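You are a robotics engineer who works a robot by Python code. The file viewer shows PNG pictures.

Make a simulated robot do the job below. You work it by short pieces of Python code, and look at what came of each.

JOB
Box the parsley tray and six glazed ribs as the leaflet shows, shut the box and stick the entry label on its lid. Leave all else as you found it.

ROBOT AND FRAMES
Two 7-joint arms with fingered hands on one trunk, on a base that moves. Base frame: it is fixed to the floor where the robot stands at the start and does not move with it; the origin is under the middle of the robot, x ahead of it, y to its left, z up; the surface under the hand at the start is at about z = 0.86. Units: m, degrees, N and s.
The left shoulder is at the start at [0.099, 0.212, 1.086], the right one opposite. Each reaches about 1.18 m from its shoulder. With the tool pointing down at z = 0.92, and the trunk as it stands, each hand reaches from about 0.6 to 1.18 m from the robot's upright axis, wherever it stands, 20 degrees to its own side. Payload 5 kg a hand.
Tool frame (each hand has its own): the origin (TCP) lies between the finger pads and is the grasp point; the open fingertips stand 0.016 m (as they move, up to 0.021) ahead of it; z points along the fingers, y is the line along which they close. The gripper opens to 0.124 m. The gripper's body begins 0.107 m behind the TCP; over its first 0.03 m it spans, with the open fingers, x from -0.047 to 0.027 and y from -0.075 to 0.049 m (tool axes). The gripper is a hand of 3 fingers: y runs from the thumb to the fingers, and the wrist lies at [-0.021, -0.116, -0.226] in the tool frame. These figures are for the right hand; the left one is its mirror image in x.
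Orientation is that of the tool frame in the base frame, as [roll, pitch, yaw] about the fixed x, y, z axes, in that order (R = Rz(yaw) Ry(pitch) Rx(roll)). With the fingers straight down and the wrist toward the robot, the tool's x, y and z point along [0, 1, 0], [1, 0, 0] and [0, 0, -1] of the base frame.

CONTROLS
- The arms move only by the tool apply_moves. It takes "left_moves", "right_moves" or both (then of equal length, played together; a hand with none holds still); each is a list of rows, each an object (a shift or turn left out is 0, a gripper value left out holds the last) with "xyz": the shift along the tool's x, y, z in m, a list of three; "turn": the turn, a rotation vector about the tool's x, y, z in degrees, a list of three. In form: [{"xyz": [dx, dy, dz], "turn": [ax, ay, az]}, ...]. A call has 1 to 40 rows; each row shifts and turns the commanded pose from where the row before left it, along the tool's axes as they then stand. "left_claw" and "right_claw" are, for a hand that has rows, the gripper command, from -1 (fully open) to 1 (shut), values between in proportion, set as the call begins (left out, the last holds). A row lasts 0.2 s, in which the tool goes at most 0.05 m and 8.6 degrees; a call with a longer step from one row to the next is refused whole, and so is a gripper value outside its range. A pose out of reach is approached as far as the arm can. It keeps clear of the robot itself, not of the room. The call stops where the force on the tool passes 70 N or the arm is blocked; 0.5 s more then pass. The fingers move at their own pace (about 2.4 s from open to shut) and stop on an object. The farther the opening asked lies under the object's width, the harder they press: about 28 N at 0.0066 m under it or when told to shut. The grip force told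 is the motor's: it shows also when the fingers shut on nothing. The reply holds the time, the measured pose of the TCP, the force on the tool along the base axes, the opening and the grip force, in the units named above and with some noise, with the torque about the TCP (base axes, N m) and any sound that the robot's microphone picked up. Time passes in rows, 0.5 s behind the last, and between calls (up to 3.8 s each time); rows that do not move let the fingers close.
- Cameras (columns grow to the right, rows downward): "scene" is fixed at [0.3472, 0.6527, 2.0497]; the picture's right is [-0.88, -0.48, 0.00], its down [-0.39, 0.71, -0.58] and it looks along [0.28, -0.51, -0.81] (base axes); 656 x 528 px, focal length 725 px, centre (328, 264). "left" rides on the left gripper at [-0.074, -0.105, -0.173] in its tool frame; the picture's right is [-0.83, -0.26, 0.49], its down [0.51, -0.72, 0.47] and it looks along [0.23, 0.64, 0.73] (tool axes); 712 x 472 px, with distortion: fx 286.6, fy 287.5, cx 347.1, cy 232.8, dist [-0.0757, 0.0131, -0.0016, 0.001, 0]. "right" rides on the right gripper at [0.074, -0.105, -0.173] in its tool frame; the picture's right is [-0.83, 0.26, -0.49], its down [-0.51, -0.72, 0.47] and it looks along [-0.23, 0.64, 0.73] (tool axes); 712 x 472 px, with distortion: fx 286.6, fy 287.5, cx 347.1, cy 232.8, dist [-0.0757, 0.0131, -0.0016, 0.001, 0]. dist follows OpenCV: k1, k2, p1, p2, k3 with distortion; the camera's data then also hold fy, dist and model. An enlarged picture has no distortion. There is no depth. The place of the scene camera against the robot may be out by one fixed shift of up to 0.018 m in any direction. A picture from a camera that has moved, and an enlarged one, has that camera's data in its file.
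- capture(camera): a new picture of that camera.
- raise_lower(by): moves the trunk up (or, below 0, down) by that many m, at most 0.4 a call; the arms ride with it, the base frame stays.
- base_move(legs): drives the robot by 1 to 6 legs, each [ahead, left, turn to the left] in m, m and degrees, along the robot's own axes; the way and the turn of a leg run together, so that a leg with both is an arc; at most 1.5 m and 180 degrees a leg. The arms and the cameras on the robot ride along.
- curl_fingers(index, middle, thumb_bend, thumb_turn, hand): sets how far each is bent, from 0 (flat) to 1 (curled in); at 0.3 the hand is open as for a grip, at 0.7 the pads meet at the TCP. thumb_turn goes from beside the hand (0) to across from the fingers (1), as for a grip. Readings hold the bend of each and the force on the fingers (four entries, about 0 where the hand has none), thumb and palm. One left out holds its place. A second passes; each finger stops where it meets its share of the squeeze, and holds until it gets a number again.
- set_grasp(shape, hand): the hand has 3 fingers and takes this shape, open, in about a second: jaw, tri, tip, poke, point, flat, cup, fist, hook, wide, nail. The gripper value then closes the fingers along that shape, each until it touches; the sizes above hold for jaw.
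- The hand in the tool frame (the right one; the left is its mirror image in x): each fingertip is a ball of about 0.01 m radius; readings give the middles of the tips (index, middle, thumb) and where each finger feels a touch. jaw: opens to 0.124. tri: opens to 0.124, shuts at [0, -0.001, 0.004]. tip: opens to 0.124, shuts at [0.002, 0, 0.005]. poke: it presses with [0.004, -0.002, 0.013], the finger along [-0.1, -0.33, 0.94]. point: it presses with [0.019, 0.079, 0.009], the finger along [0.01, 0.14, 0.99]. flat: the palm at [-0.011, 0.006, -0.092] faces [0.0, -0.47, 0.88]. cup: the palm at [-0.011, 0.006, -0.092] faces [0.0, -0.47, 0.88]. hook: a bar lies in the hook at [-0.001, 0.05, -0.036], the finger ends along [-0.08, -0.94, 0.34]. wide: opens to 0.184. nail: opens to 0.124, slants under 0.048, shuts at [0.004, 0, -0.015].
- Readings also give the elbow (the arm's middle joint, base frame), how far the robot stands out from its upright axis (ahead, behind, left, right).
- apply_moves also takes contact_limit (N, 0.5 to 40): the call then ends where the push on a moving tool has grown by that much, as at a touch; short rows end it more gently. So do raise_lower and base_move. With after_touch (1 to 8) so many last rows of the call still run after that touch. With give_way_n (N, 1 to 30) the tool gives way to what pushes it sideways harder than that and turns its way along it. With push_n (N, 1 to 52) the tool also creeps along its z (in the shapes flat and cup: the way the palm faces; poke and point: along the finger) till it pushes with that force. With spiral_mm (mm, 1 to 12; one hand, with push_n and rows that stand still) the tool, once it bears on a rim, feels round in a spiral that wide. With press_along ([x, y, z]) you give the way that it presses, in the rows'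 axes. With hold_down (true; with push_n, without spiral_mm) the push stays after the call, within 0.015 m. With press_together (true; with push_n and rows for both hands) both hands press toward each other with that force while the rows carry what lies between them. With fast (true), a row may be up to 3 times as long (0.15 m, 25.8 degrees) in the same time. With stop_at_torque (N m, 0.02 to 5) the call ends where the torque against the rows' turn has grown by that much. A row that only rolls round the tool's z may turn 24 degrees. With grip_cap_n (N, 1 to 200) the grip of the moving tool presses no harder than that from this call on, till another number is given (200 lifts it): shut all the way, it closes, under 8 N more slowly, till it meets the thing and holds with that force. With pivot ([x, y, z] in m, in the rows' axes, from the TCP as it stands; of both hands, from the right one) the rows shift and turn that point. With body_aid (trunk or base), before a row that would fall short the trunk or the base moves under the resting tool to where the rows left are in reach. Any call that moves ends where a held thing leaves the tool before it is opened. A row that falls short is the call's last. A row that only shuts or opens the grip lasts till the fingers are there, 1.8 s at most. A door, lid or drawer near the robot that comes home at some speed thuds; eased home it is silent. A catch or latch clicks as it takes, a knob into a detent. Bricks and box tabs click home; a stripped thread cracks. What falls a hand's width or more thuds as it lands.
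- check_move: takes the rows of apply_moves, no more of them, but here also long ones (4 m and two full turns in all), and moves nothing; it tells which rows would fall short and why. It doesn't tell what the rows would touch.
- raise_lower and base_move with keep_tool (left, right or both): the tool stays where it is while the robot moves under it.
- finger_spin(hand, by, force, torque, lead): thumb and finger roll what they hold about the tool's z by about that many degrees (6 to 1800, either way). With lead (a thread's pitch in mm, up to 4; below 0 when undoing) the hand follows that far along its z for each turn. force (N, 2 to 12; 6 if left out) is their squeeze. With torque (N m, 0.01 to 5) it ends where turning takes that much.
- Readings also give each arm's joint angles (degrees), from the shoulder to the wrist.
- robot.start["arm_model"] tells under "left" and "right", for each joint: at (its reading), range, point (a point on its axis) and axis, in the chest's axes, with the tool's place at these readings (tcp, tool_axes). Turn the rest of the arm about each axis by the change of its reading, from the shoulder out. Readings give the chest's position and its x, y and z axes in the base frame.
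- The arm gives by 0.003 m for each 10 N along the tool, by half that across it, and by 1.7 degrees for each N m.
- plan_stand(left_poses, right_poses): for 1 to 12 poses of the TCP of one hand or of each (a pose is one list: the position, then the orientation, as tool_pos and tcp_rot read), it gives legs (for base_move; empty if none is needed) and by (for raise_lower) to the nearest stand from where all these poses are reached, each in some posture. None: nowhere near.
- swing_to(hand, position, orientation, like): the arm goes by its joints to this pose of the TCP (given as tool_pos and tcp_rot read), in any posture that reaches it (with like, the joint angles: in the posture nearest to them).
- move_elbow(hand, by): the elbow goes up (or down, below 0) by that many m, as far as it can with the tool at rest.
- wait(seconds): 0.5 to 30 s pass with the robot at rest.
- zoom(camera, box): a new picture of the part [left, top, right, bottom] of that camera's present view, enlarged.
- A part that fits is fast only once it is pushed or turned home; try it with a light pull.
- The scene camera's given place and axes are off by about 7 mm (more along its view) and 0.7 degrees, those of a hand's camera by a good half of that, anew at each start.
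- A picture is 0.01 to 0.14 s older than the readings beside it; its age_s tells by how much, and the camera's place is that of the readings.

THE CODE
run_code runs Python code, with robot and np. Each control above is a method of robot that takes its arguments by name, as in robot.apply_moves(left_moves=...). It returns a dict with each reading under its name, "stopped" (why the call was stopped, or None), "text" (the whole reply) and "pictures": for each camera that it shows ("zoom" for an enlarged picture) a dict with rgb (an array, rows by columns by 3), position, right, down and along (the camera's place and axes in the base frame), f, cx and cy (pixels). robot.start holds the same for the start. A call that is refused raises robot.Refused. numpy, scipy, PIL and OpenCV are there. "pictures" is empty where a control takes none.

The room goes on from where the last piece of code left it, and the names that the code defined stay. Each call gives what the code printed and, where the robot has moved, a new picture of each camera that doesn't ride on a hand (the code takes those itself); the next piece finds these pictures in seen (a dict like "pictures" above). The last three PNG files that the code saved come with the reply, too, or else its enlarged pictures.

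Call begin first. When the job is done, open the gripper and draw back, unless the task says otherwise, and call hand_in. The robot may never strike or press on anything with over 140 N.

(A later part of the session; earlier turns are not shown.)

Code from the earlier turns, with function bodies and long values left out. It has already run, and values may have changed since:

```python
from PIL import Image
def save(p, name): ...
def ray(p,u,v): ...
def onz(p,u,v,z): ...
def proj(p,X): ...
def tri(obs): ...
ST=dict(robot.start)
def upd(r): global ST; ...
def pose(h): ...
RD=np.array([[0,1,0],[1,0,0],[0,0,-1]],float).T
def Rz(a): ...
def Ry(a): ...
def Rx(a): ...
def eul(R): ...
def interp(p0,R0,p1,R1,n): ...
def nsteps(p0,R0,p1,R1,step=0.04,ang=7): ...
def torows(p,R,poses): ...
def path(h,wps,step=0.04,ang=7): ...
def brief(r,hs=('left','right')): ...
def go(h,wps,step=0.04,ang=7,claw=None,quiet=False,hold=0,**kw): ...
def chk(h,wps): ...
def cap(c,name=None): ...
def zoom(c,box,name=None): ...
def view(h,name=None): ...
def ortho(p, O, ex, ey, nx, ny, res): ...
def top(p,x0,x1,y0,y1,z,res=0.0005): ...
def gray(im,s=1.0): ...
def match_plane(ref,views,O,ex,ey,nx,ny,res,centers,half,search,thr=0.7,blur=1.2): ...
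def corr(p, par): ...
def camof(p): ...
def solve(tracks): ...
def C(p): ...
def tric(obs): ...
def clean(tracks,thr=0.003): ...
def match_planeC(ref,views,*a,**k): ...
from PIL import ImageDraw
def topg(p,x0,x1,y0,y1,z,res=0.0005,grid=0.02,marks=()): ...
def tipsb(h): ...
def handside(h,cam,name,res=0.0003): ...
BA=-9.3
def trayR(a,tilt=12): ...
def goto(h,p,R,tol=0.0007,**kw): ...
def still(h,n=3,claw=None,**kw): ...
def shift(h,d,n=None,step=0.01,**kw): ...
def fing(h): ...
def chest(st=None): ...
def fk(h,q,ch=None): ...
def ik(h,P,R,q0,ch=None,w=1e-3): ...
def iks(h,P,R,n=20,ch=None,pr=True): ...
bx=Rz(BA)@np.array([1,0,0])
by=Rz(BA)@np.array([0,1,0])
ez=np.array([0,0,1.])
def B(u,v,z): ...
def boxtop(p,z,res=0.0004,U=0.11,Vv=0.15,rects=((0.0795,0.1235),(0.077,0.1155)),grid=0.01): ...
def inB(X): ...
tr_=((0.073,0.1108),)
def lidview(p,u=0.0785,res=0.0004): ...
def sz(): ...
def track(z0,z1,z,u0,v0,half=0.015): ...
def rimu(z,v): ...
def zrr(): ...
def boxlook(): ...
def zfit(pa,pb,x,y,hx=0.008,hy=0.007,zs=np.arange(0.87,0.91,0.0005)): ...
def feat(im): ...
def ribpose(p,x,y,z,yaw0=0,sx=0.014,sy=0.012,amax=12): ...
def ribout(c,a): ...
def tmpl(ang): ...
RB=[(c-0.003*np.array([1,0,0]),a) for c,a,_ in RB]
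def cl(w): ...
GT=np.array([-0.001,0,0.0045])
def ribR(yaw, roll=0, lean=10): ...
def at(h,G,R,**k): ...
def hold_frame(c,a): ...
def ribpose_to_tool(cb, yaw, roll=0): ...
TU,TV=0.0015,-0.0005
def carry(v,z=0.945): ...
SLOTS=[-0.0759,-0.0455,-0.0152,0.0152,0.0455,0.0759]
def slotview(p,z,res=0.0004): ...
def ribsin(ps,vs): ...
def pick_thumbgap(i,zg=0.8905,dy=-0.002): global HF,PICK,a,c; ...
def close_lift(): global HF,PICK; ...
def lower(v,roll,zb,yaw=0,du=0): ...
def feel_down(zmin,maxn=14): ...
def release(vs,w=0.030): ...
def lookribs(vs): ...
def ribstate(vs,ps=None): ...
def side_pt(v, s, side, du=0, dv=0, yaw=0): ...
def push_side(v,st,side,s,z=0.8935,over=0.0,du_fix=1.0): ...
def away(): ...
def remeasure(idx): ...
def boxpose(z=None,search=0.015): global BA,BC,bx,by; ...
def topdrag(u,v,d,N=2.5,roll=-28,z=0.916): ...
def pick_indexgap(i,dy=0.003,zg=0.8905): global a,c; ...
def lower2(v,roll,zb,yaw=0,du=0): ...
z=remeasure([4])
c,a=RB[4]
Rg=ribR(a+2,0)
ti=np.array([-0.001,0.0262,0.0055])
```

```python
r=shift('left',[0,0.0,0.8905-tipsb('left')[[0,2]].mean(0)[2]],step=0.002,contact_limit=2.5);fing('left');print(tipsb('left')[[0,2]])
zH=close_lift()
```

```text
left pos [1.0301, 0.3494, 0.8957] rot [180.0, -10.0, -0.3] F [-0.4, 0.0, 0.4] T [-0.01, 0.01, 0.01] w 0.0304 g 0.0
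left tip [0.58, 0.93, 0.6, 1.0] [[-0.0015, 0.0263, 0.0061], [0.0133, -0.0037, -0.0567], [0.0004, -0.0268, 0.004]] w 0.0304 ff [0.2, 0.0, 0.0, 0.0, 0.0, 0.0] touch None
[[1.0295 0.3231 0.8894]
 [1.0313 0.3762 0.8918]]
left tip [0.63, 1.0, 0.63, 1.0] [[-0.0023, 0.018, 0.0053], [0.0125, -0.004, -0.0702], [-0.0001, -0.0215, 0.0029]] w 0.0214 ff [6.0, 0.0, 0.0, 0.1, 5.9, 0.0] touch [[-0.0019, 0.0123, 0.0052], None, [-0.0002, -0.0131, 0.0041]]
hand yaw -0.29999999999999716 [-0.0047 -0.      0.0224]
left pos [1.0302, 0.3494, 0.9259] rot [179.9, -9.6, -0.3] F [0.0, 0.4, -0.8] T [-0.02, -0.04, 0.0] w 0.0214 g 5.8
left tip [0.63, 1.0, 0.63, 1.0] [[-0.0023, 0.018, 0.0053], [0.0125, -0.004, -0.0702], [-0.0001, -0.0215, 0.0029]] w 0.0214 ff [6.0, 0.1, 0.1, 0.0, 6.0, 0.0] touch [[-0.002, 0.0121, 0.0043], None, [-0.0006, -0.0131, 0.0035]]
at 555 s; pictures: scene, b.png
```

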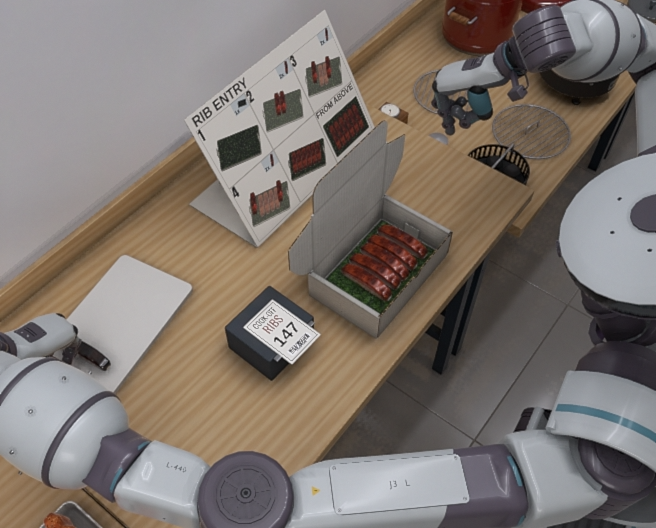

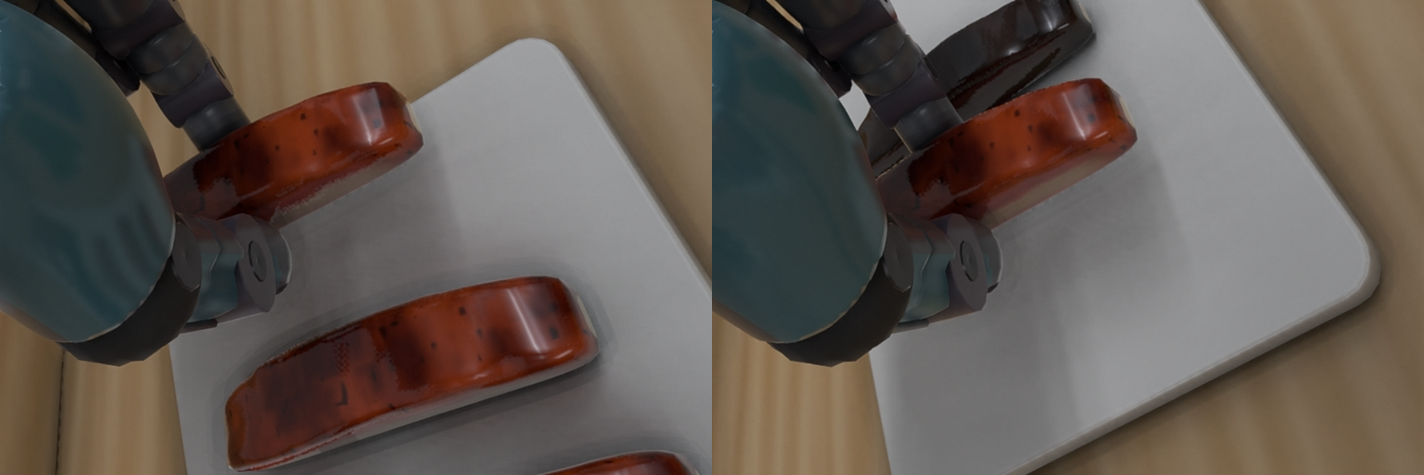

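```python
if carry(TV+0.072,z=0.955): lower2(0.0755,9,0.9055,yaw=-0.7,du=0.002)
```

```text
left pos [0.6598, -0.0604, 0.9776] rot [-179.7, -10.0, -5.5] F [0.3, 0.0, -0.7] T [0.0, -0.01, -0.06] w 0.0199 g 6.3
[147.2, 46.5, -97.5, 125.1, 110.3, -50.5, -22.9] [0.5214, 0.4771, 1.2065]
left tip [0.63, 1.0, 0.64, 1.0] [[-0.0023, 0.018, 0.0053], [0.0121, -0.0033, -0.0716], [-0.0004, -0.0209, 0.0033]] w 0.0199 ff [6.1, 0.0, 0.0, 0.0, 6.1, 0.1] touch [[-0.0023, 0.012, 0.0044], None, [-0.001, -0.0133, 0.0041]]
left pos [0.6624, -0.0602, 0.963] rot [-170.8, -10.6, -7.4] F [1.2, 0.0, -0.2] T [-0.01, -0.04, 0.02] w 0.0199 g 5.9
left pos [0.663, -0.0599, 0.9413] rot [-170.9, -10.2, -7.9] F [0.7, 0.1, 0.1] T [-0.01, 0.0, 0.01] w 0.0208 g 6.1
left pos [0.6622, -0.0602, 0.9248] rot [-171.2, -10.3, -7.9] F [0.6, 0.5, -0.9] T [0.03, 0.05, 0.03] w 0.0208 g 6.1
left tip [0.63, 1.0, 0.63, 1.0] [[-0.0015, 0.0191, 0.0054], [0.0121, -0.0033, -0.0716], [0.0003, -0.0207, 0.0024]] w 0.0208 ff [5.9, 0.1, 0.0, 0.1, 5.8, 0.0] touch [[-0.0017, 0.0126, 0.0047], None, [-0.0013, -0.0131, 0.0038]]
tips [[0.0047 0.0539 0.9164]
 [0.0041 0.0928 0.9256]] rib bottom [0.0036 0.0754 0.9022]
at 571 s; pictures: scene, a.png, b.png, c.png
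```

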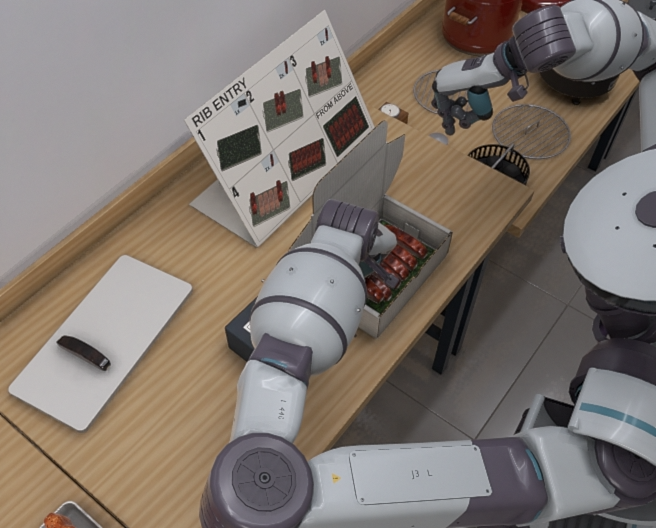

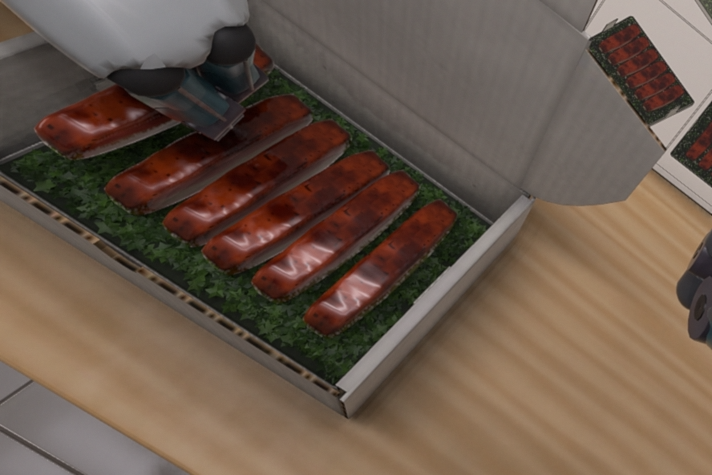

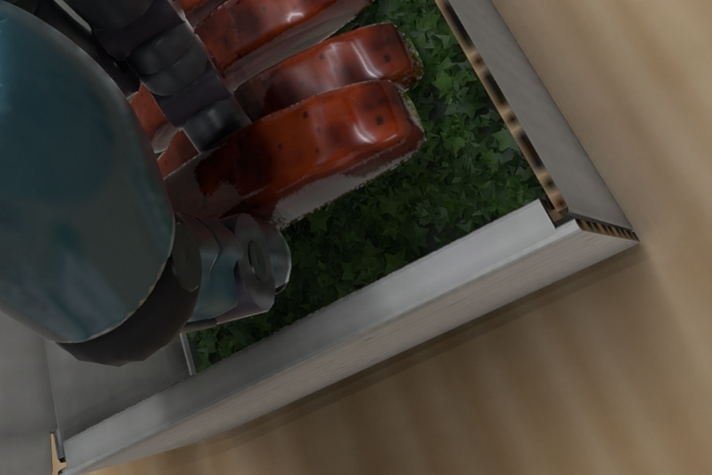

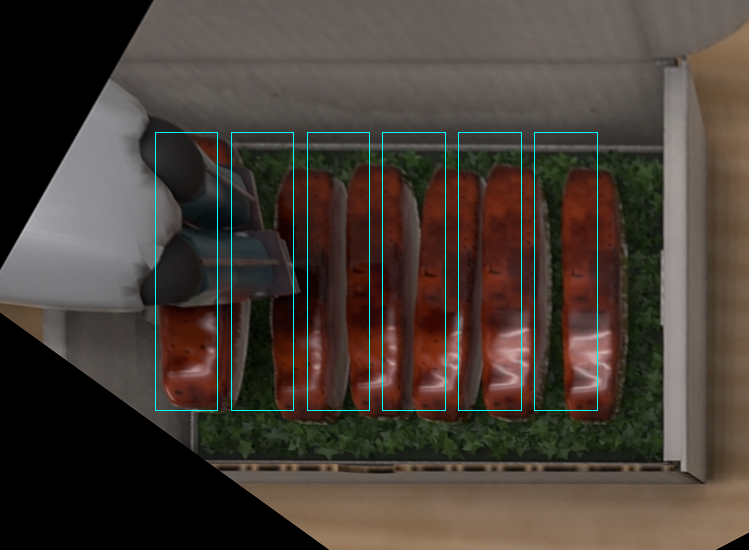

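```python
shift('left',0.0012*ez,quiet=True)
release(SLOTS[::-1],w=0.029);boxpose()
```

```text
left tip [0.6, 0.93, 0.61, 1.0] [[-0.0014, 0.0238, 0.0049], [0.0125, -0.0041, -0.0578], [0.0001, -0.0247, 0.0038]] w 0.0283 ff [0.1, 0.0, 0.0, 0.1, 0.1, 0.1] touch None
0.0759 du 0.0 dv -6.0 yaw -2.5 (0.86) | du 0.0 dv -5.5 yaw -3.0 (0.83)
0.0455 du -1.0 dv -1.0 yaw -0.5 (0.87) | du -1.5 dv 0.0 yaw -0.5 (0.87)
0.0152 du 0.5 dv -1.5 yaw 2.5 (0.84) | du 0.5 dv -1.0 yaw 1.0 (0.88)
-0.0152 du -1.5 dv -1.5 yaw -4.0 (0.86) | du -1.5 dv -1.0 yaw -4.0 (0.86)
-0.0455 du -0.5 dv 0.5 yaw -0.5 (0.86) | du 0.0 dv 1.5 yaw -0.5 (0.87)
-0.0759 du -1.5 dv -3.5 yaw 1.0 (0.85) | du -1.0 dv -3.0 yaw 1.0 (0.84)
0.9 -0.2 -0.0 | 0.98 -0.0 -0.0 | 0.96 -0.0 -0.2 | 0.95 0.2 -0.0 | BC [ 0.6467 -0.1306] BA -8.915482851118355
at 578 s; pictures: scene, b.png, a.png
```

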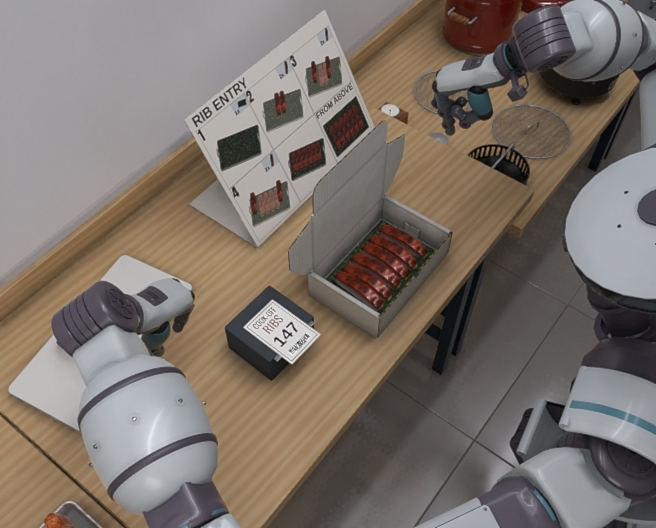

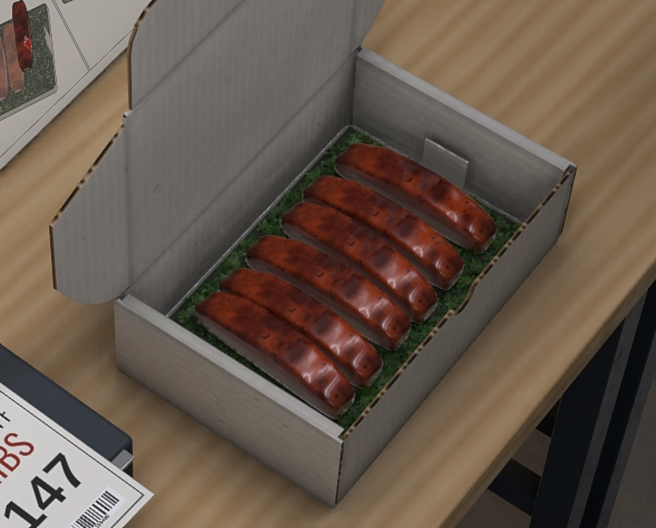

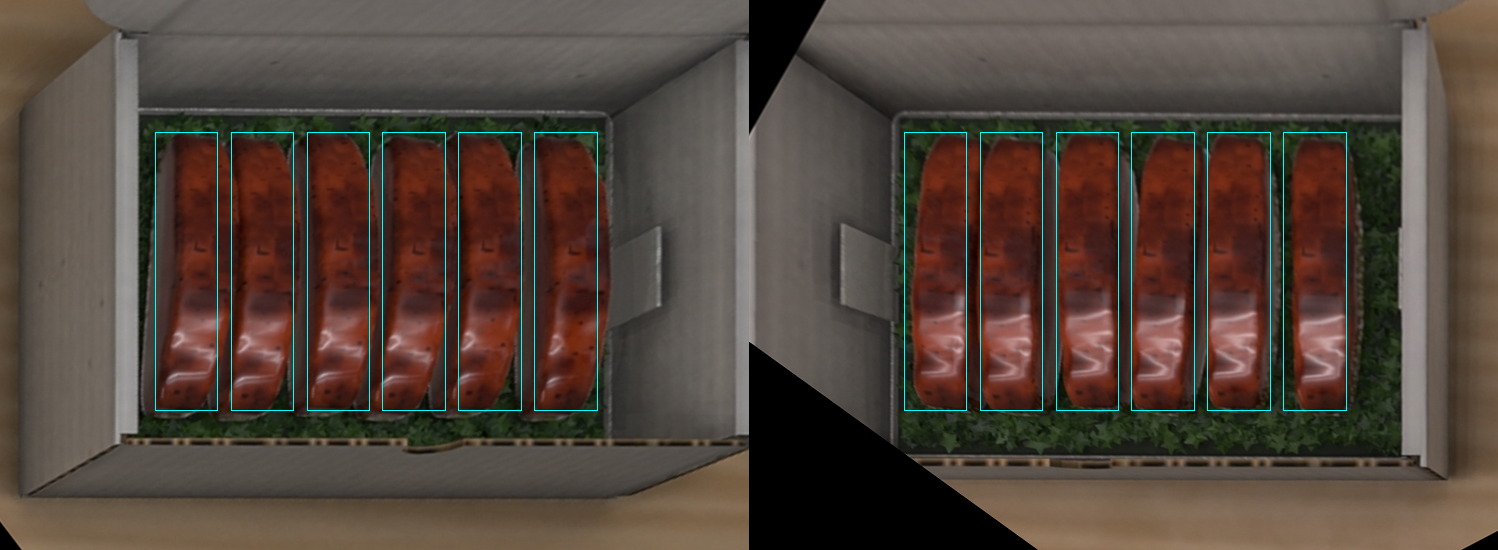

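```python
def ribRR(yaw,roll=0,lean=8): return Rz(yaw)@Rx(roll)@Rz(90)@RD@Ry(-lean)
print(inB(B(0,0,0)+ribRR(BA,28)@np.array([-0.021,-0.116,-0.226])))
go('left',[([0.72,0.32,1.03],Rz(-70)@RD)],quiet=True)
fing('right')
W=[(B(-0.03,-0.2,1.06),ribRR(BA-45,0,0)),(B(-0.02,-0.05,1.03),ribRR(BA,10)),(B(-0.005,0.066,0.98),ribRR(BA,28)),(B(0,0.066,0.915),ribRR(BA,28))]
print(chk('right',W));print(ST['right_joint angles'])
q=ST['right_joint angles']
for P,R in W:
    q,e=ik('right',P,R,q);print(np.round(q),round(e,3),fk('right',q)[2][3])
```

```text
[-0.0107 -0.2089  0.1457]
right poke [0.71, 0.93, 1.0, 1.0] [[0.0039, 0.0011, 0.0041], [-0.0132, -0.0037, -0.0566], [0.0081, -0.0033, -0.0493]] w 0.0 ff [0.1, 0.0, 0.1, 0.0, 0.0, 0.0] touch None
every row is in reach
right fingertips at the last pose, as now bent (base frame): [[0.655, -0.061, 0.911], [0.658, -0.096, 0.964], [0.638, -0.088, 0.956]]
[121.2, 77.7, -48.3, 138.0, 85.0, -96.5, 57.2]
[117.  83. -47. 138. 101. -78.  22.] 0.0 [ 0.2749 -0.7404  1.1025]
[108.  65. -48. 134. 106. -66. -13.] 0.0 [ 0.4134 -0.69    1.0462]
[ 96.  56. -51. 135.  90. -45. -10.] 0.0 [ 0.4502 -0.6519  0.9696]
[ 90.  57. -54. 134.  86. -41. -15.] 0.0 [ 0.4307 -0.6557  0.944 ]
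at 579 s; pictures: scene
```

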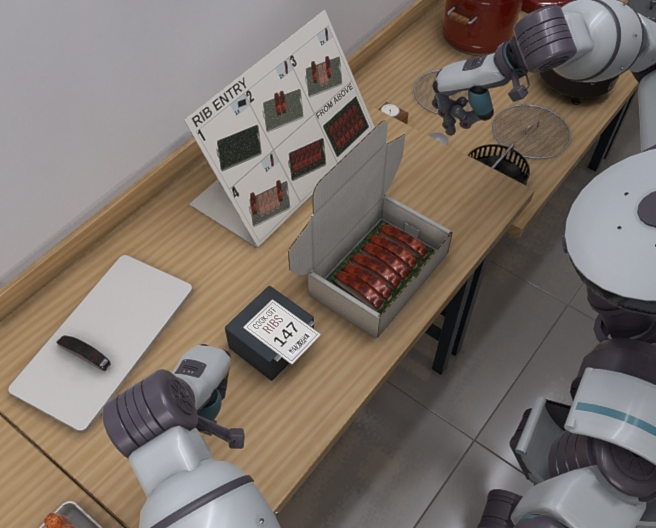

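```python
r=upd(robot.base_move(legs=[[-0.09,-0.05,0]],keep_tool='both'));print(r['robot x, y, heading']);brief(r)
go('right',W[:2],quiet=True);print(ST['right_elbow'],ST['right_joint angles'])
upd(robot.move_elbow(hand='right',by=0.1));print(ST['right_elbow'],ST['right_joint angles'])
go('right',W[2:3],quiet=True);print(ST['right_elbow'],ST['right_joint angles'])
def topdragR(u,v,d,N=2,roll=28,z=0.916):
    Rd=ribRR(BA,roll,8);tp=np.array([0.0043,0.001,0.0043])
    goto('right',B(u,v,0.935)-Rd@tp,Rd,step=0.012)
    goto('right',B(u,v,z)-Rd@tp,Rd,step=0.005,contact_limit=3)
    P,R=pose('right');dn=[float(x) for x in R.T@(-ez)]
    for i in range(5):
        r=upd(robot.apply_moves(right_moves=[{'xyz':[0,0,0]}]*4,push_n=N,press_along=dn))
        if ST['right_finger forces'][0]>0.6*N: break
    fing('right');print(inB(tipsb('right')[0]))
    n=max(2,int(np.linalg.norm(d)/0.0008));dd=(d[0]*bx+d[1]*by)/n
    r=upd(robot.apply_moves(right_moves=[{'xyz':[float(x) for x in R.T@dd]}]*n+[{'xyz':[0,0,0]}],push_n=N,press_along=dn));fing('right');print(inB(tipsb('right')[0]),ST['right_force'])
    shift('right',0.015*ez,step=0.004,quiet=True)
topdragR(TU+0.008,TV+0.0759-0.0057-0.003,[0,0.0055])
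print(ST['right_elbow'])
go('right',[(B(-0.02,-0.03,1.0),ribRR(BA,20)),(B(-0.03,-0.17,1.04),ribRR(BA,0))],quiet=True)
zs=sz();ribsin([zs],SLOTS[::-1]);Image.fromarray(slotview(zs,0.899)).save('a.png')
```

```text
[-0.006, -0.1056, 0.3]
left pos [0.7162, 0.3181, 1.0247] rot [179.9, -0.2, 20.1] F [0.6, 0.4, -0.2] T [-0.03, -0.04, 0.0] w 0.0305 g 0.1
right pos [0.6202, -0.3594, 1.0791] rot [-180.0, -0.1, 89.8] F [-0.1, 0.9, -1.0] T [-0.02, 0.03, 0.04] w 0.0 g 0.0
[0.4132, -0.6698, 1.0116] [108.7, 50.4, -48.1, 121.9, 98.4, -72.5, -13.9]
[0.3848, -0.7001, 1.1064] [129.2, 57.1, -73.0, 121.9, 107.0, -58.4, -17.1]
[0.4266, -0.6651, 1.0435] [117.5, 50.4, -74.6, 121.3, 95.8, -34.8, -14.6]
right pos [0.6691, -0.07, 0.9389] rot [151.9, 6.9, 167.3] F [-0.1, -0.4, -0.1] T [-0.01, 0.0, 0.0] w 0.0 g 0.1
right pos [0.668, -0.0695, 0.9184] rot [152.0, 7.1, 167.3] F [-0.2, 0.0, 0.0] T [0.0, -0.01, 0.03] w 0.0 g 0.0
right poke [0.7, 0.93, 1.0, 1.0] [[0.0039, 0.0011, 0.0041], [-0.0132, -0.0037, -0.0566], [0.0081, -0.0033, -0.0493]] w 0.0 ff [1.6, 0.1, 0.0, 0.1, 0.0, 0.0] touch [[0.0061, -0.001, 0.0124], None, None]
[0.0091 0.0667 0.9134]
right poke [0.71, 0.93, 1.0, 1.0] [[0.0049, 0.001, 0.0045], [-0.0132, -0.0037, -0.0566], [0.0081, -0.0033, -0.0493]] w 0.0 ff [3.1, 0.1, 0.1, 0.0, 0.0, 0.0] touch [[0.0064, -0.0018, 0.0103], None, None]
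[0.0075 0.0723 0.9139] [0.1, -2.1, 2.9]
[0.4307, -0.6588, 1.0187]
0.0759 du -0.0 dv -5.0 yaw -4.0 (0.86)
0.0455 du -1.0 dv -1.0 yaw -1.5 (0.87)
0.0152 du 0.5 dv -1.5 yaw 2.5 (0.84)
-0.0152 du -1.5 dv -1.5 yaw -3.0 (0.87)
-0.0455 du -0.5 dv 1.0 yaw 1.0 (0.89)
-0.0759 du -1.5 dv -3.5 yaw 1.0 (0.88)
at 600 s; pictures: scene, a.png
```

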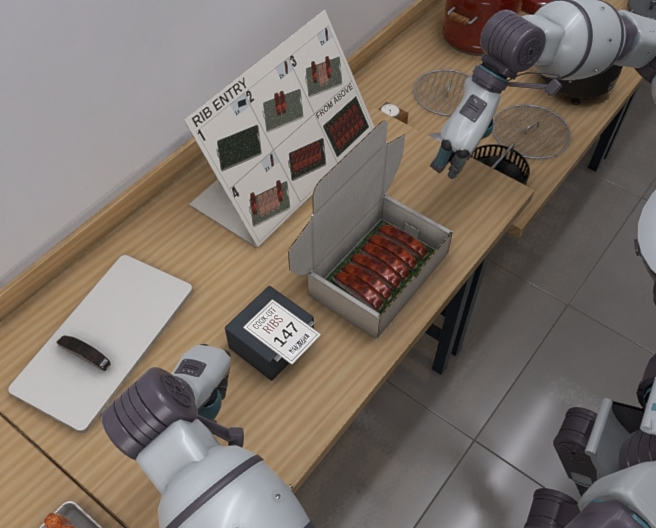

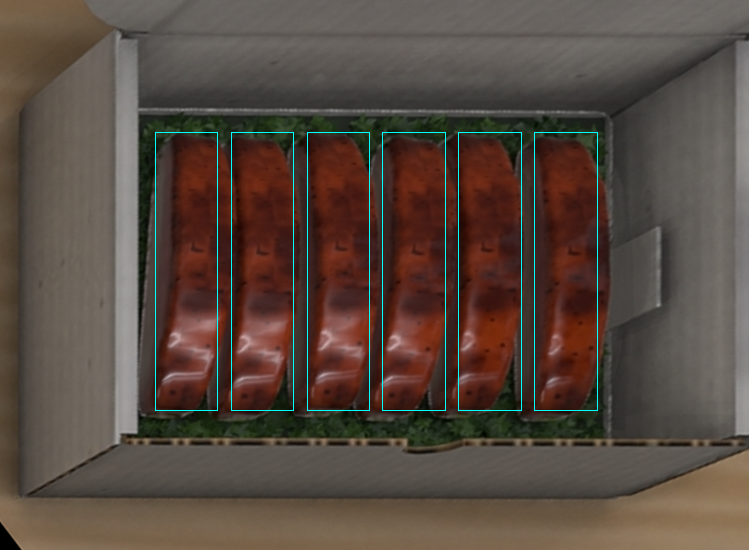

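```python
go('right',[(B(-0.02,-0.03,1.0),ribRR(BA,20)),(B(0.005,0.06,0.96),ribRR(BA,28))],quiet=True)
topdragR(TU+0.016,TV+0.0759-0.005-0.0085,[0,0.005],N=2.5,z=0.915)
go('right',[(pose('right')[0]+0.01*ez,pose('right')[1])],quiet=True)
topdragR(TU+0.036,TV-0.0152-0.0015-0.0025-0.007,[0,0.0035],N=2.5,z=0.913)
go('right',[(pose('right')[0]+0.03*ez,pose('right')[1]),(B(-0.02,-0.06,1.02),ribRR(BA,15)),(B(-0.03,-0.17,1.04),ribRR(BA,0))],quiet=True)
zs=sz();boxpose(zs);ribsin([zs],SLOTS[::-1]);Image.fromarray(np.hstack([slotview(zs,0.899),boxtop(zs,0.878,rects=tr_)])).save('a.png')
```

```text
right pos [0.6761, -0.0765, 0.9386] rot [151.7, 7.1, 167.6] F [0.7, 0.3, 0.5] T [0.02, 0.0, 0.01] w 0.0 g 0.3
right pos [0.6776, -0.0763, 0.9189] rot [151.8, 7.0, 167.6] F [-1.0, 0.5, -0.5] T [-0.03, 0.01, -0.01] w 0.0 g 0.1
right poke [0.71, 0.93, 1.0, 1.0] [[0.0049, 0.001, 0.0045], [-0.0132, -0.0037, -0.0566], [0.0084, -0.0055, -0.0508]] w 0.0 ff [3.4, 0.0, 0.0, 0.0, 0.0, 0.0] touch [[0.0079, 0.0063, 0.0149], None, None]
[0.0171 0.0621 0.9135]
right poke [0.71, 0.93, 1.0, 1.0] [[0.004, 0.0012, 0.0041], [-0.0132, -0.0037, -0.0566], [0.0098, -0.004, -0.0503]] w 0.0 ff [2.8, 0.0, 0.0, 0.0, 0.0, 0.1] touch [[0.0067, 0.0029, 0.0146], None, None]
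[0.017  0.0657 0.913 ] [-0.4, 0.0, 2.6]
right pos [0.6833, -0.1666, 0.938] rot [151.9, 6.7, 167.0] F [-0.1, -0.2, -0.1] T [0.0, -0.02, 0.0] w 0.0 g 0.1
right pos [0.6845, -0.166, 0.9149] rot [151.7, 6.8, 167.3] F [-0.3, 0.4, 0.0] T [-0.03, 0.03, -0.04] w 0.0 g 0.2
right poke [0.71, 0.93, 1.0, 1.0] [[0.004, 0.0012, 0.0041], [-0.0132, -0.0037, -0.0566], [0.0082, -0.0043, -0.0502]] w 0.0 ff [0.0, 0.1, 0.0, 0.0, 2.6, 0.0] touch [None, None, [0.0021, -0.0687, -0.0622]]
[ 0.0369 -0.0263  0.9117]
right poke [0.71, 0.93, 1.0, 1.0] [[0.004, 0.0012, 0.0041], [-0.0132, -0.0037, -0.0566], [0.0082, -0.0043, -0.0502]] w 0.0 ff [1.4, 0.1, 0.0, 0.1, 0.0, 0.0] touch [[0.0064, -0.0027, 0.011], None, None]
[ 0.0381 -0.0237  0.9098] [-1.1, 0.2, 1.1]
0.9 -0.0 -0.2 | 0.98 -0.4 -0.2 | 0.96 0.2 -0.6 | 0.98 -0.0 -0.6 | BC [ 0.6466 -0.131 ] BA -9.009067075904756
0.0759 du 0.0 dv -3.5 yaw -2.5 (0.86)
0.0455 du -1.0 dv -1.0 yaw -0.5 (0.87)
0.0152 du 0.5 dv -1.5 yaw 2.5 (0.84)
-0.0152 du -1.5 dv -1.5 yaw -2.5 (0.88)
-0.0455 du -0.0 dv 1.0 yaw 1.0 (0.89)
-0.0759 du -1.5 dv -3.5 yaw 1.0 (0.88)
at 627 s; pictures: scene, a.png
```

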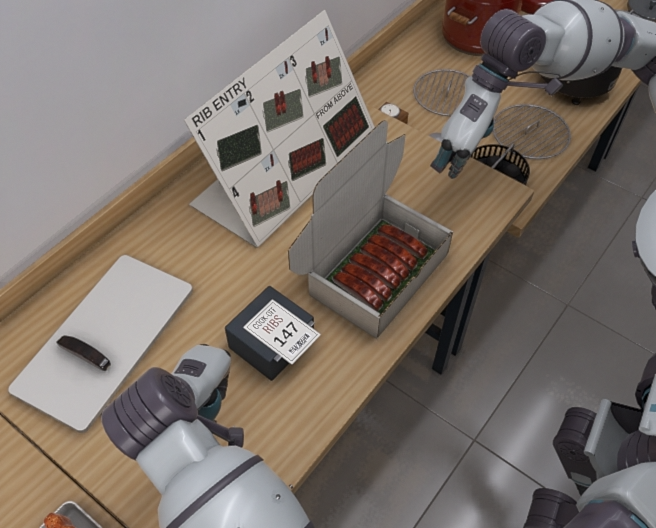

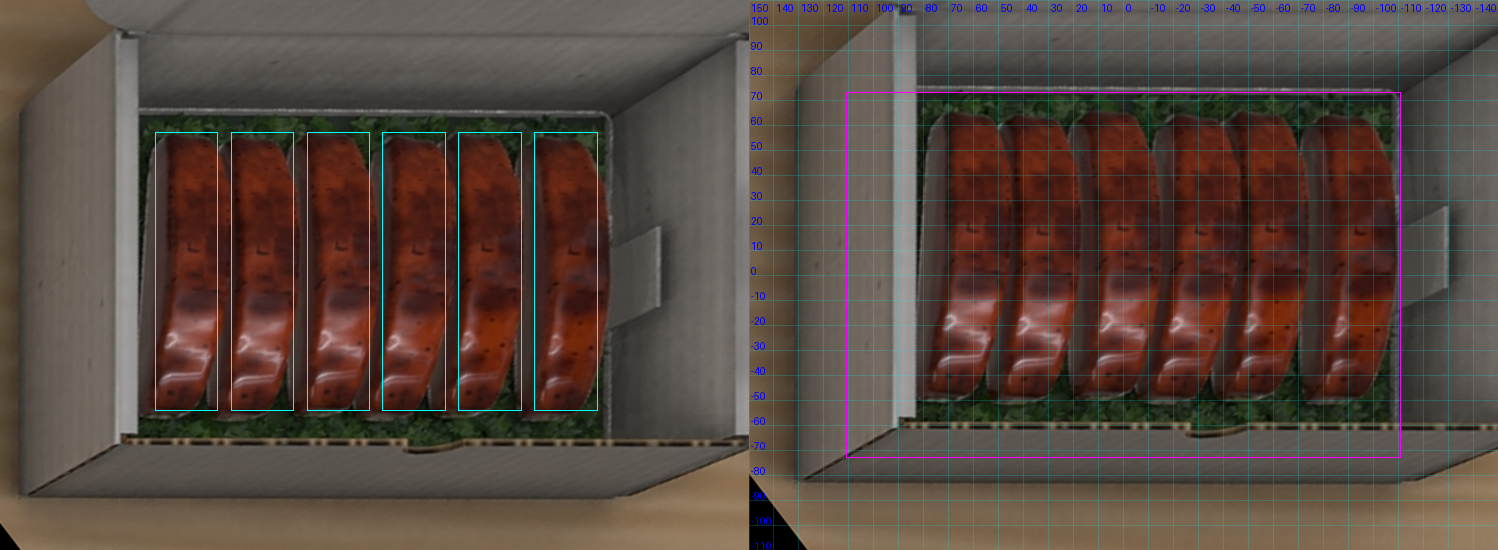

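```python
HU,HZ,LL,HV=0.0785,0.937,0.153,0.112
def lidfr(al):
    # al: degrees closed from upright (90 = shut). returns along-lid dir, inward normal
    a=np.radians(al);return -np.sin(a)*bx+np.cos(a)*ez, -np.cos(a)*bx-np.sin(a)*ez
def lidpt(al,s,v,n=0):
    d,nn=lidfr(al);return B(HU,v,HZ)+s*d+n*nn
def sidept(al,be,side,s,w,n=0):
    # n>0: outer side of the flap
    d,nn=lidfr(al);b=np.radians(be);f=side*by*np.cos(b)+nn*np.sin(b);o=side*by*np.sin(b)-nn*np.cos(b)
    return B(HU,side*HV,HZ)+s*d+w*f+n*o
def frontpt(al,ga,v,w,n=0):
    d,nn=lidfr(al);g=np.radians(ga);f=d*np.cos(g)+nn*np.sin(g);o=d*np.sin(g)-nn*np.cos(g)
    return B(HU,v,HZ)+LL*d+w*f+n*o
SF=[(0,0),(0.002,0.01),(0.008,0.021),(0.02,0.033),(0.043,0.05),(0.067,0.063),(0.125,0.063),(0.149,0)]
FF=[(0.107,0),(0.107,0.045),(0.102,0.059),(0.088,0.067),(-0.088,0.067),(-0.102,0.059),(-0.107,0.045),(-0.107,0)]
def lidlines(al,bl,br,ga):
    return [[lidpt(al,0,HV),lidpt(al,LL,HV),lidpt(al,LL,-HV),lidpt(al,0,-HV)],[sidept(al,bl,1,s,w) for s,w in SF],[sidept(al,br,-1,s,w) for s,w in SF],[frontpt(al,ga,v,w) for v,w in FF],
            [B(u,v,0.935) for u,v in((0.077,0.1155),(-0.077,0.1155),(-0.077,-0.1155),(0.077,-0.1155))]]
def overlay(p,st,name=None):
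    im=Image.fromarray(p['rgb']);d=ImageDraw.Draw(im)
    for l in lidlines(*st): d.line([tuple(x) for x in proj(C(p),np.array(l))],fill=(255,0,255))
    if name: im.save(name)
    return np.array(im)
def sl():
    z=zoom('scene',[270,110,470,350]);z['cam']='scene';return z
Rq=ribRR(BA,0,6)
go('right',[(B(0.0,0.0,1.04),Rq)],hold=1,quiet=True)
p=view('right');uv=proj(C(p),[B(u,v,0.88) for u in(-0.09,0.09) for v in (-0.13,0.13)])
zr=zoom('right',[uv[:,0].min(),uv[:,1].min(),uv[:,0].max(),min(471,uv[:,1].max())]);zr['cam']='right';print(inB(C(zr)['position']))
Image.fromarray(np.hstack([boxtop(zr,0.935),boxtop(zr,0.878,rects=tr_)])).save('a.png');save(zr,'c.png')
upd(robot.set_grasp(shape='point',hand='left'))
go('right',[(B(-0.03,-0.17,1.06),ribRR(BA,0)),([0.60,-0.38,1.10],RD)],quiet=True)
upd(robot.set_grasp(shape='point',hand='right'));still('left',4);fing('left');fing('right')
overlay(sl(),(0,0,0,0),'b.png');
```

```text
[-0.0939 -0.1103  1.2069]
left point [0.28, 1.0, 1.0, 0.86] [[-0.0197, 0.0773, 0.0004], [0.0144, -0.0085, -0.0689], [-0.0234, 0.0375, -0.033]] w 0.0 ff [0.1, 0.1, 0.1, 0.1, 0.0, 0.0] touch None
right point [0.28, 1.0, 1.0, 0.87] [[0.0187, 0.0771, 0.0], [-0.0133, -0.0092, -0.0704], [0.0231, 0.0372, -0.0322]] w 0.0 ff [0.1, 0.0, 0.1, 0.1, 0.0, 0.0] touch None
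at 637 s; pictures: scene, a.png, c.png, b.png
```

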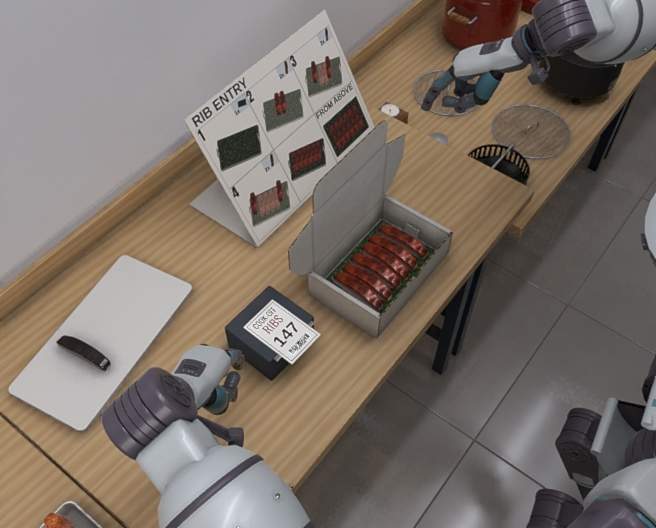

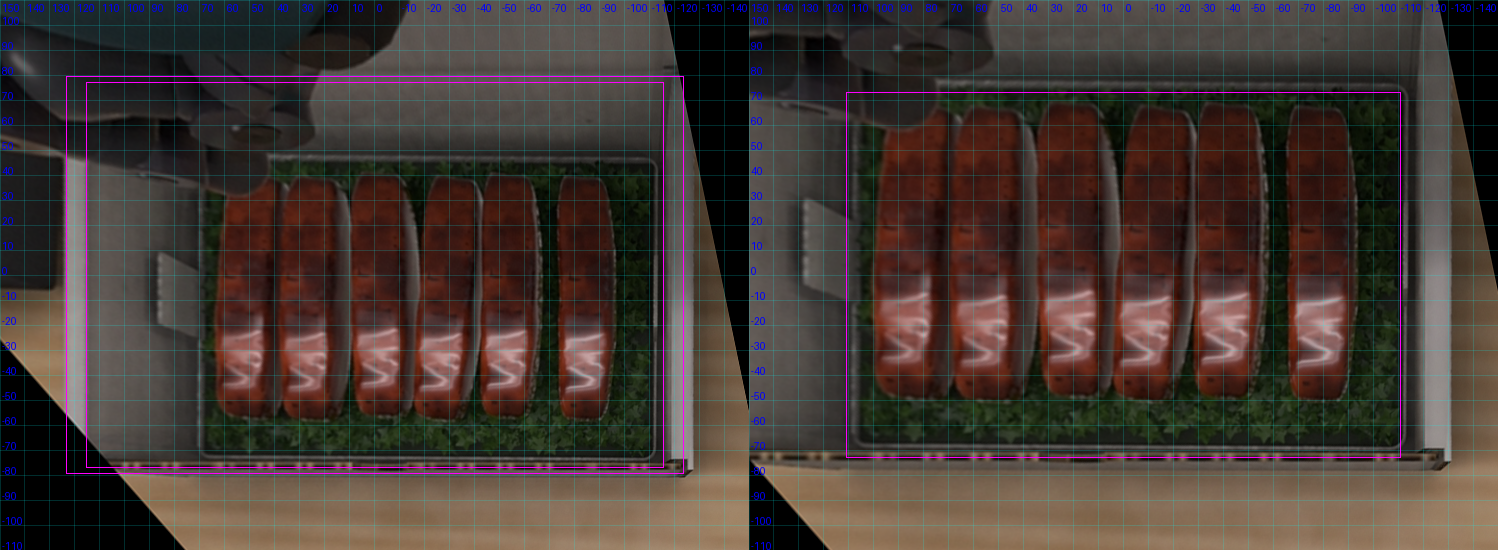

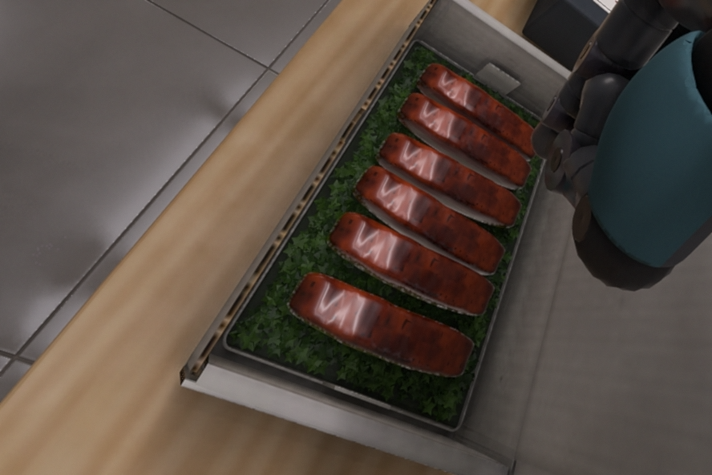

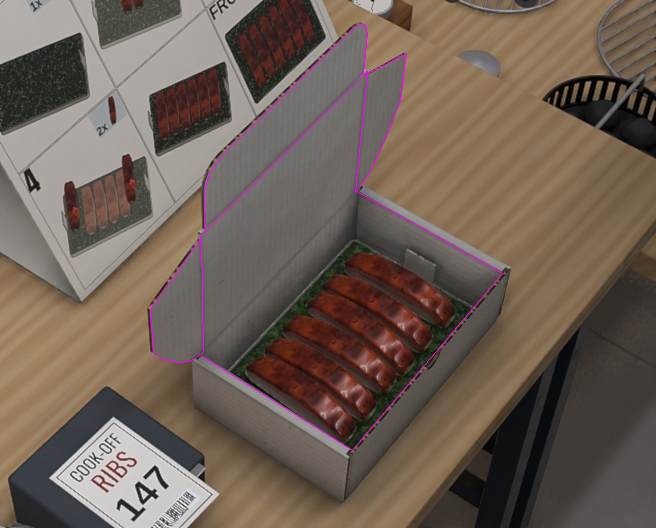

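```python
TPL=np.array([-0.0195,0.0775,0.002]);TPR=np.array([0.019,0.0775,0.002])
RL=Rz(BA-70)@RD;RR=Rz(BA+70)@RD
def tipto(h,X,R): return (np.array(X)-R@(TPL if h=='left' else TPR),R)
W=[tipto('left',B(0.06,0.28,1.09),RL),tipto('left',sidept(0,0,1,0.10,0.11,0.02),RL),tipto('left',sidept(0,0,1,0.10,0.05,0.02),RL)]
arc=[tipto('left',sidept(0,b,1,0.10,0.05,0.012),RL) for b in range(0,121,15)]
print(chk('left',W+arc)[:300])
go('left',W,step=0.025,hold=1);print(ST['left_elbow'],ST['left_joint angles'],inB(tipsb('left')))
for b in (0,15,30,45):
    go('left',[tipto('left',sidept(0,b,1,0.10,0.05,0.012),RL)],step=0.005,quiet=True);print(b,ST['left_finger forces'],ST['left_force'],ST.get('left_touch'))
overlay(sl(),(0,45,0,0),'a.png');p=view('right');overlay(p,(0,45,0,0),'b.png');
```

```text
every row is in reach
left fingertips at the last pose, as now bent (base frame): [[0.691, -0.04, 1.039], [0.707, 0.052, 1.108], [0.679, -0.001, 1.072]]
left pos [0.7721, 0.0936, 1.039] rot [-179.6, 0.0, 11.1] F [-0.3, 0.2, -0.7] T [-0.01, 0.01, 0.02] w 0.0 g 0.0
[0.4154, 0.4556, 1.1626] [138.8, 51.1, -87.0, 89.6, 121.2, -74.3, -40.0] [[0.0968 0.1622 1.0381]
 [0.0995 0.254  1.108 ]
 [0.0798 0.198  1.0717]]
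0 [0.2, 0.0, 0.0, 0.0, 0.1, 0.1] [0.8, 1.0, -0.7] [[-0.0281, 0.0702, -0.0242], None, None]
15 [0.9, 0.0, 0.0, 0.0, 0.0, 0.0] [1.3, -0.5, 0.4] [[-0.0276, 0.0706, -0.0201], None, None]
30 [1.1, 0.1, 0.0, 0.0, 0.0, 0.0] [0.0, -0.2, 0.7] [[-0.0268, 0.076, 0.0009], None, None]
45 [1.6, 0.1, 0.0, 0.0, 0.0, 0.0] [0.9, 0.4, 0.4] [[-0.0271, 0.0765, 0.001], None, None]
at 644 s; pictures: scene, a.png, b.png
```

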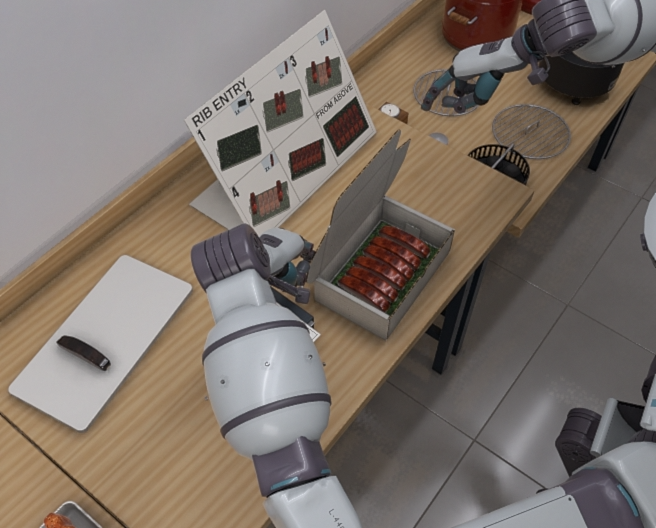

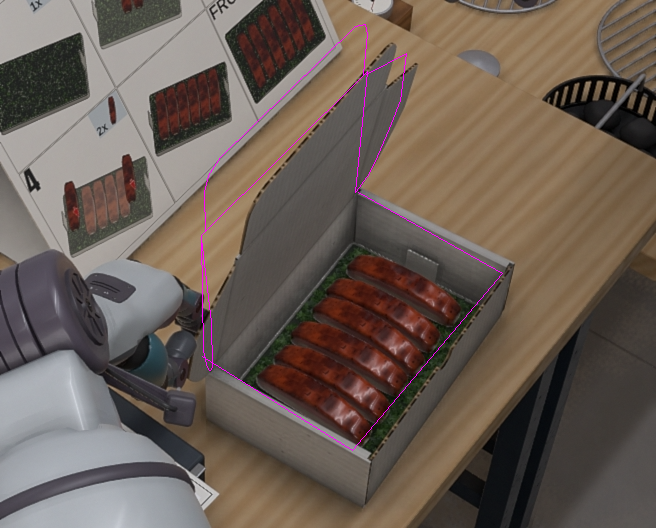

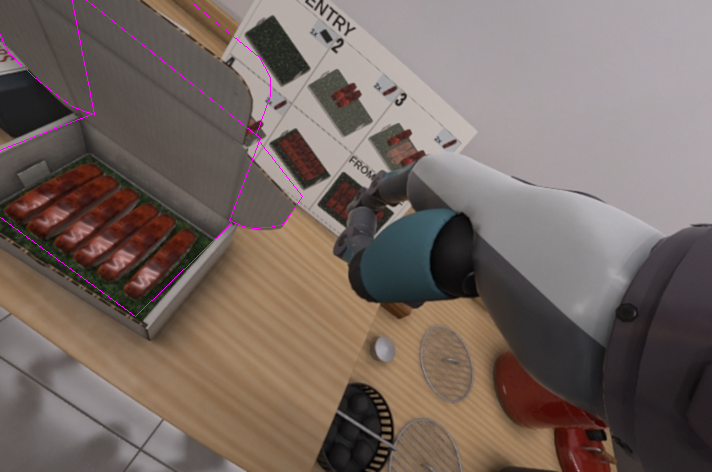

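```python
zhold=sl()
go('left',[tipto('left',sidept(0,20,1,0.10,0.06,0.02),RL),tipto('left',sidept(0,0,1,0.10,0.13,0.02),RL),tipto('left',B(0.0,0.36,1.09),RL)],step=0.015,quiet=True)
boxpose(search=0.022);boxpose()
z=sl();overlay(z,(0,0,0,0),'a.png');p=view('right');overlay(p,(0,0,0,0),'b.png');overlay(zhold,(5,15,0,0),'c.png');
```

```text
0.88 -16.6 -7.0 | 0.95 -0.4 -6.6 | 0.95 -16.6 3.0 | 0.97 -0.6 3.6 | BC [ 0.6379 -0.1313] BA -5.213022522332107
0.89 -0.2 -0.0 | 0.94 0.2 -0.0 | 0.97 -0.0 -0.2 | 0.98 0.2 -0.0 | BC [ 0.638  -0.1314] BA -5.173221375041849
at 648 s; pictures: scene, a.png, b.png, c.png
```

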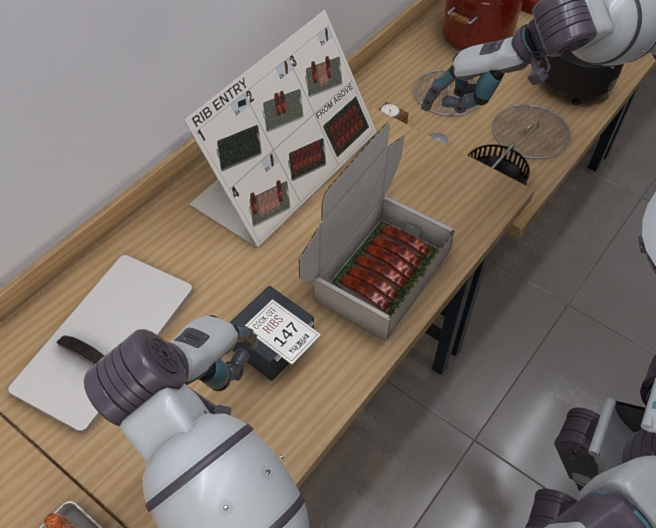

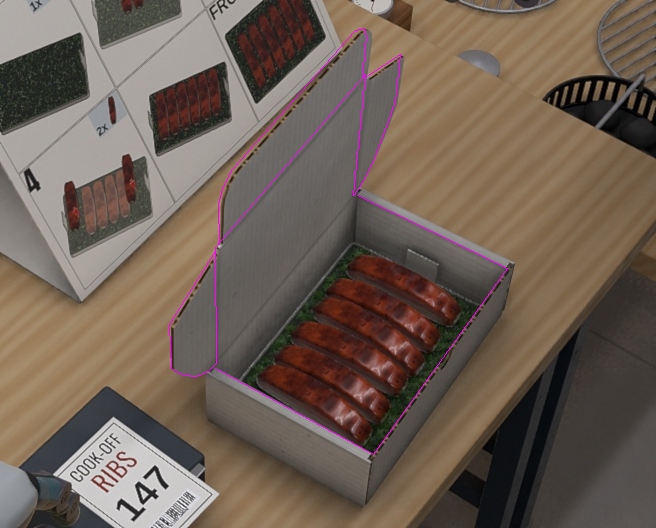

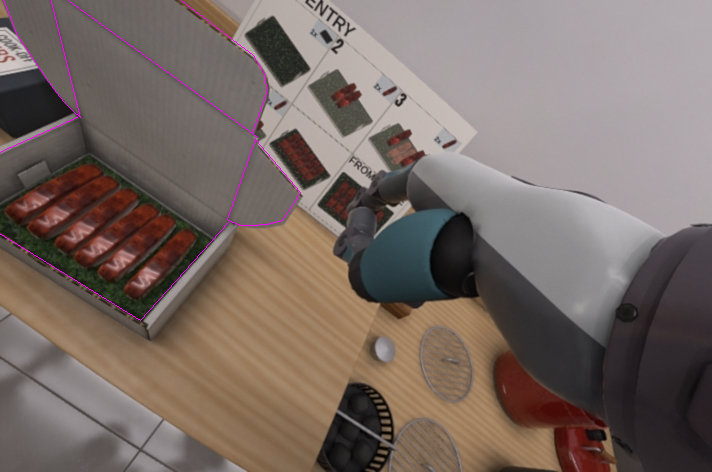

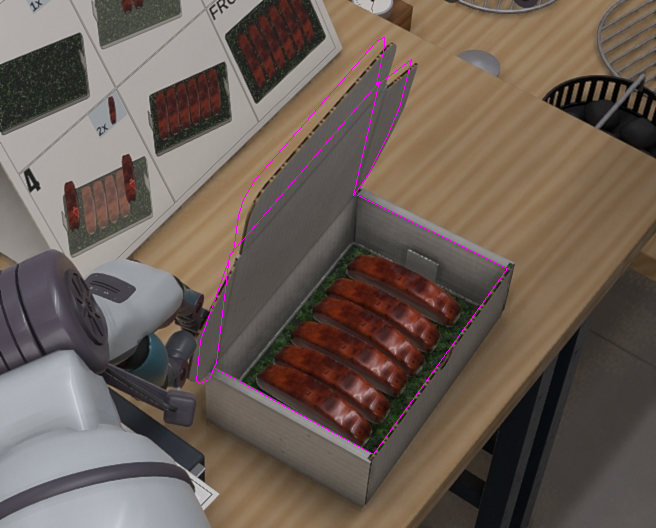

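```python
GJ=np.array([0,0,0.0045])
def flapgrip(h,side,be,thumb_out,al=0,s=0.108,w=0.04,lean=12):
    # tool z down along the lid, tool y normal to the flap
    d,nn=lidfr(al);b=np.radians(be);f=side*by*np.cos(b)+nn*np.sin(b);o=side*by*np.sin(b)-nn*np.cos(b)
    y=-o if thumb_out else o;z=-d*np.cos(np.radians(lean))-f*np.sin(np.radians(lean));R=np.stack([np.cross(y,z),y,z],1)
    return sidept(al,be,side,s,w)-R@GJ,R
for h,side,to in (('left',1,True),('right',-1,True),('right',1,False),('left',-1,False)):
    W=[flapgrip(h,side,b,to) for b in (120,90,60,30,0)]
    print(h,side,to);q=ST[h+'_joint angles']
    for P,R in (W if to else W[::-1]):
        q,e=ik(h,P,R,q);print('  ',np.round(q),round(e,3),np.round(fk(h,q)[2][3],2))
```

```text
left 1 True
   [139.  48. -82. 115.  92. -66.   1.] 0.0 [0.43 0.44 1.17]
   [122.  46. -61. 108. 107. -78. -36.] 0.0 [0.45 0.43 1.08]
   [121.  42. -60.  96. 120. -93. -67.] 0.0 [0.47 0.4  1.07]
   [ 129.   37.  -72.   84.  131. -107.  -98.] 0.0 [0.5  0.37 1.12]
   [ 146.   29. -102.   74.  141. -114. -137.] 0.0 [0.51 0.31 1.24]
right -1 True
   [128.  53. -67. 120.  85. -76.  10.] 0.0 [ 0.41 -0.68  1.11]
   [120.  54. -59. 114. 104. -78. -28.] 0.0 [ 0.4  -0.69  1.08]
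   [117.  50. -55. 103. 118. -91. -60.] 0.0 [ 0.43 -0.66  1.06]
   [ 124.   45.  -64.   92.  129. -105.  -89.] 0.0 [ 0.46 -0.64  1.09]
   [ 140.   40.  -90.   82.  138. -114. -124.] 0.0 [ 0.48 -0.6   1.19]
right 1 False
   [ 140.   12.  -83.   97.   66. -107.   79.] 0.0 [ 0.56 -0.38  1.21]
   [137.  20. -80. 106.  66. -92.  56.] 0.0 [ 0.55 -0.45  1.19]
   [132.  27. -74. 110.  75. -78.  26.] 0.0 [ 0.54 -0.5   1.15]
   [125.  30. -66. 106.  91. -74. -11.] 0.0 [ 0.53 -0.53  1.1 ]
   [120.  27. -59.  97. 107. -84. -47.] 0.0 [ 0.54 -0.51  1.07]
left -1 False
   [155.   7. -99.  97.  80. -88.  80.] 0.0 [0.52 0.13 1.32]
   [152.  16. -96. 105.  78. -72.  56.] 0.0 [0.52 0.2  1.3 ]
   [146.  23. -90. 108.  86. -61.  21.] 0.0 [0.52 0.26 1.25]
   [137.  27. -81. 103. 104. -62. -21.] 0.0 [0.53 0.29 1.18]
   [130.  24. -73.  93. 119. -78. -57.] 0.0 [0.55 0.27 1.13]
at 648 s; pictures: none, as the robot has not moved
```

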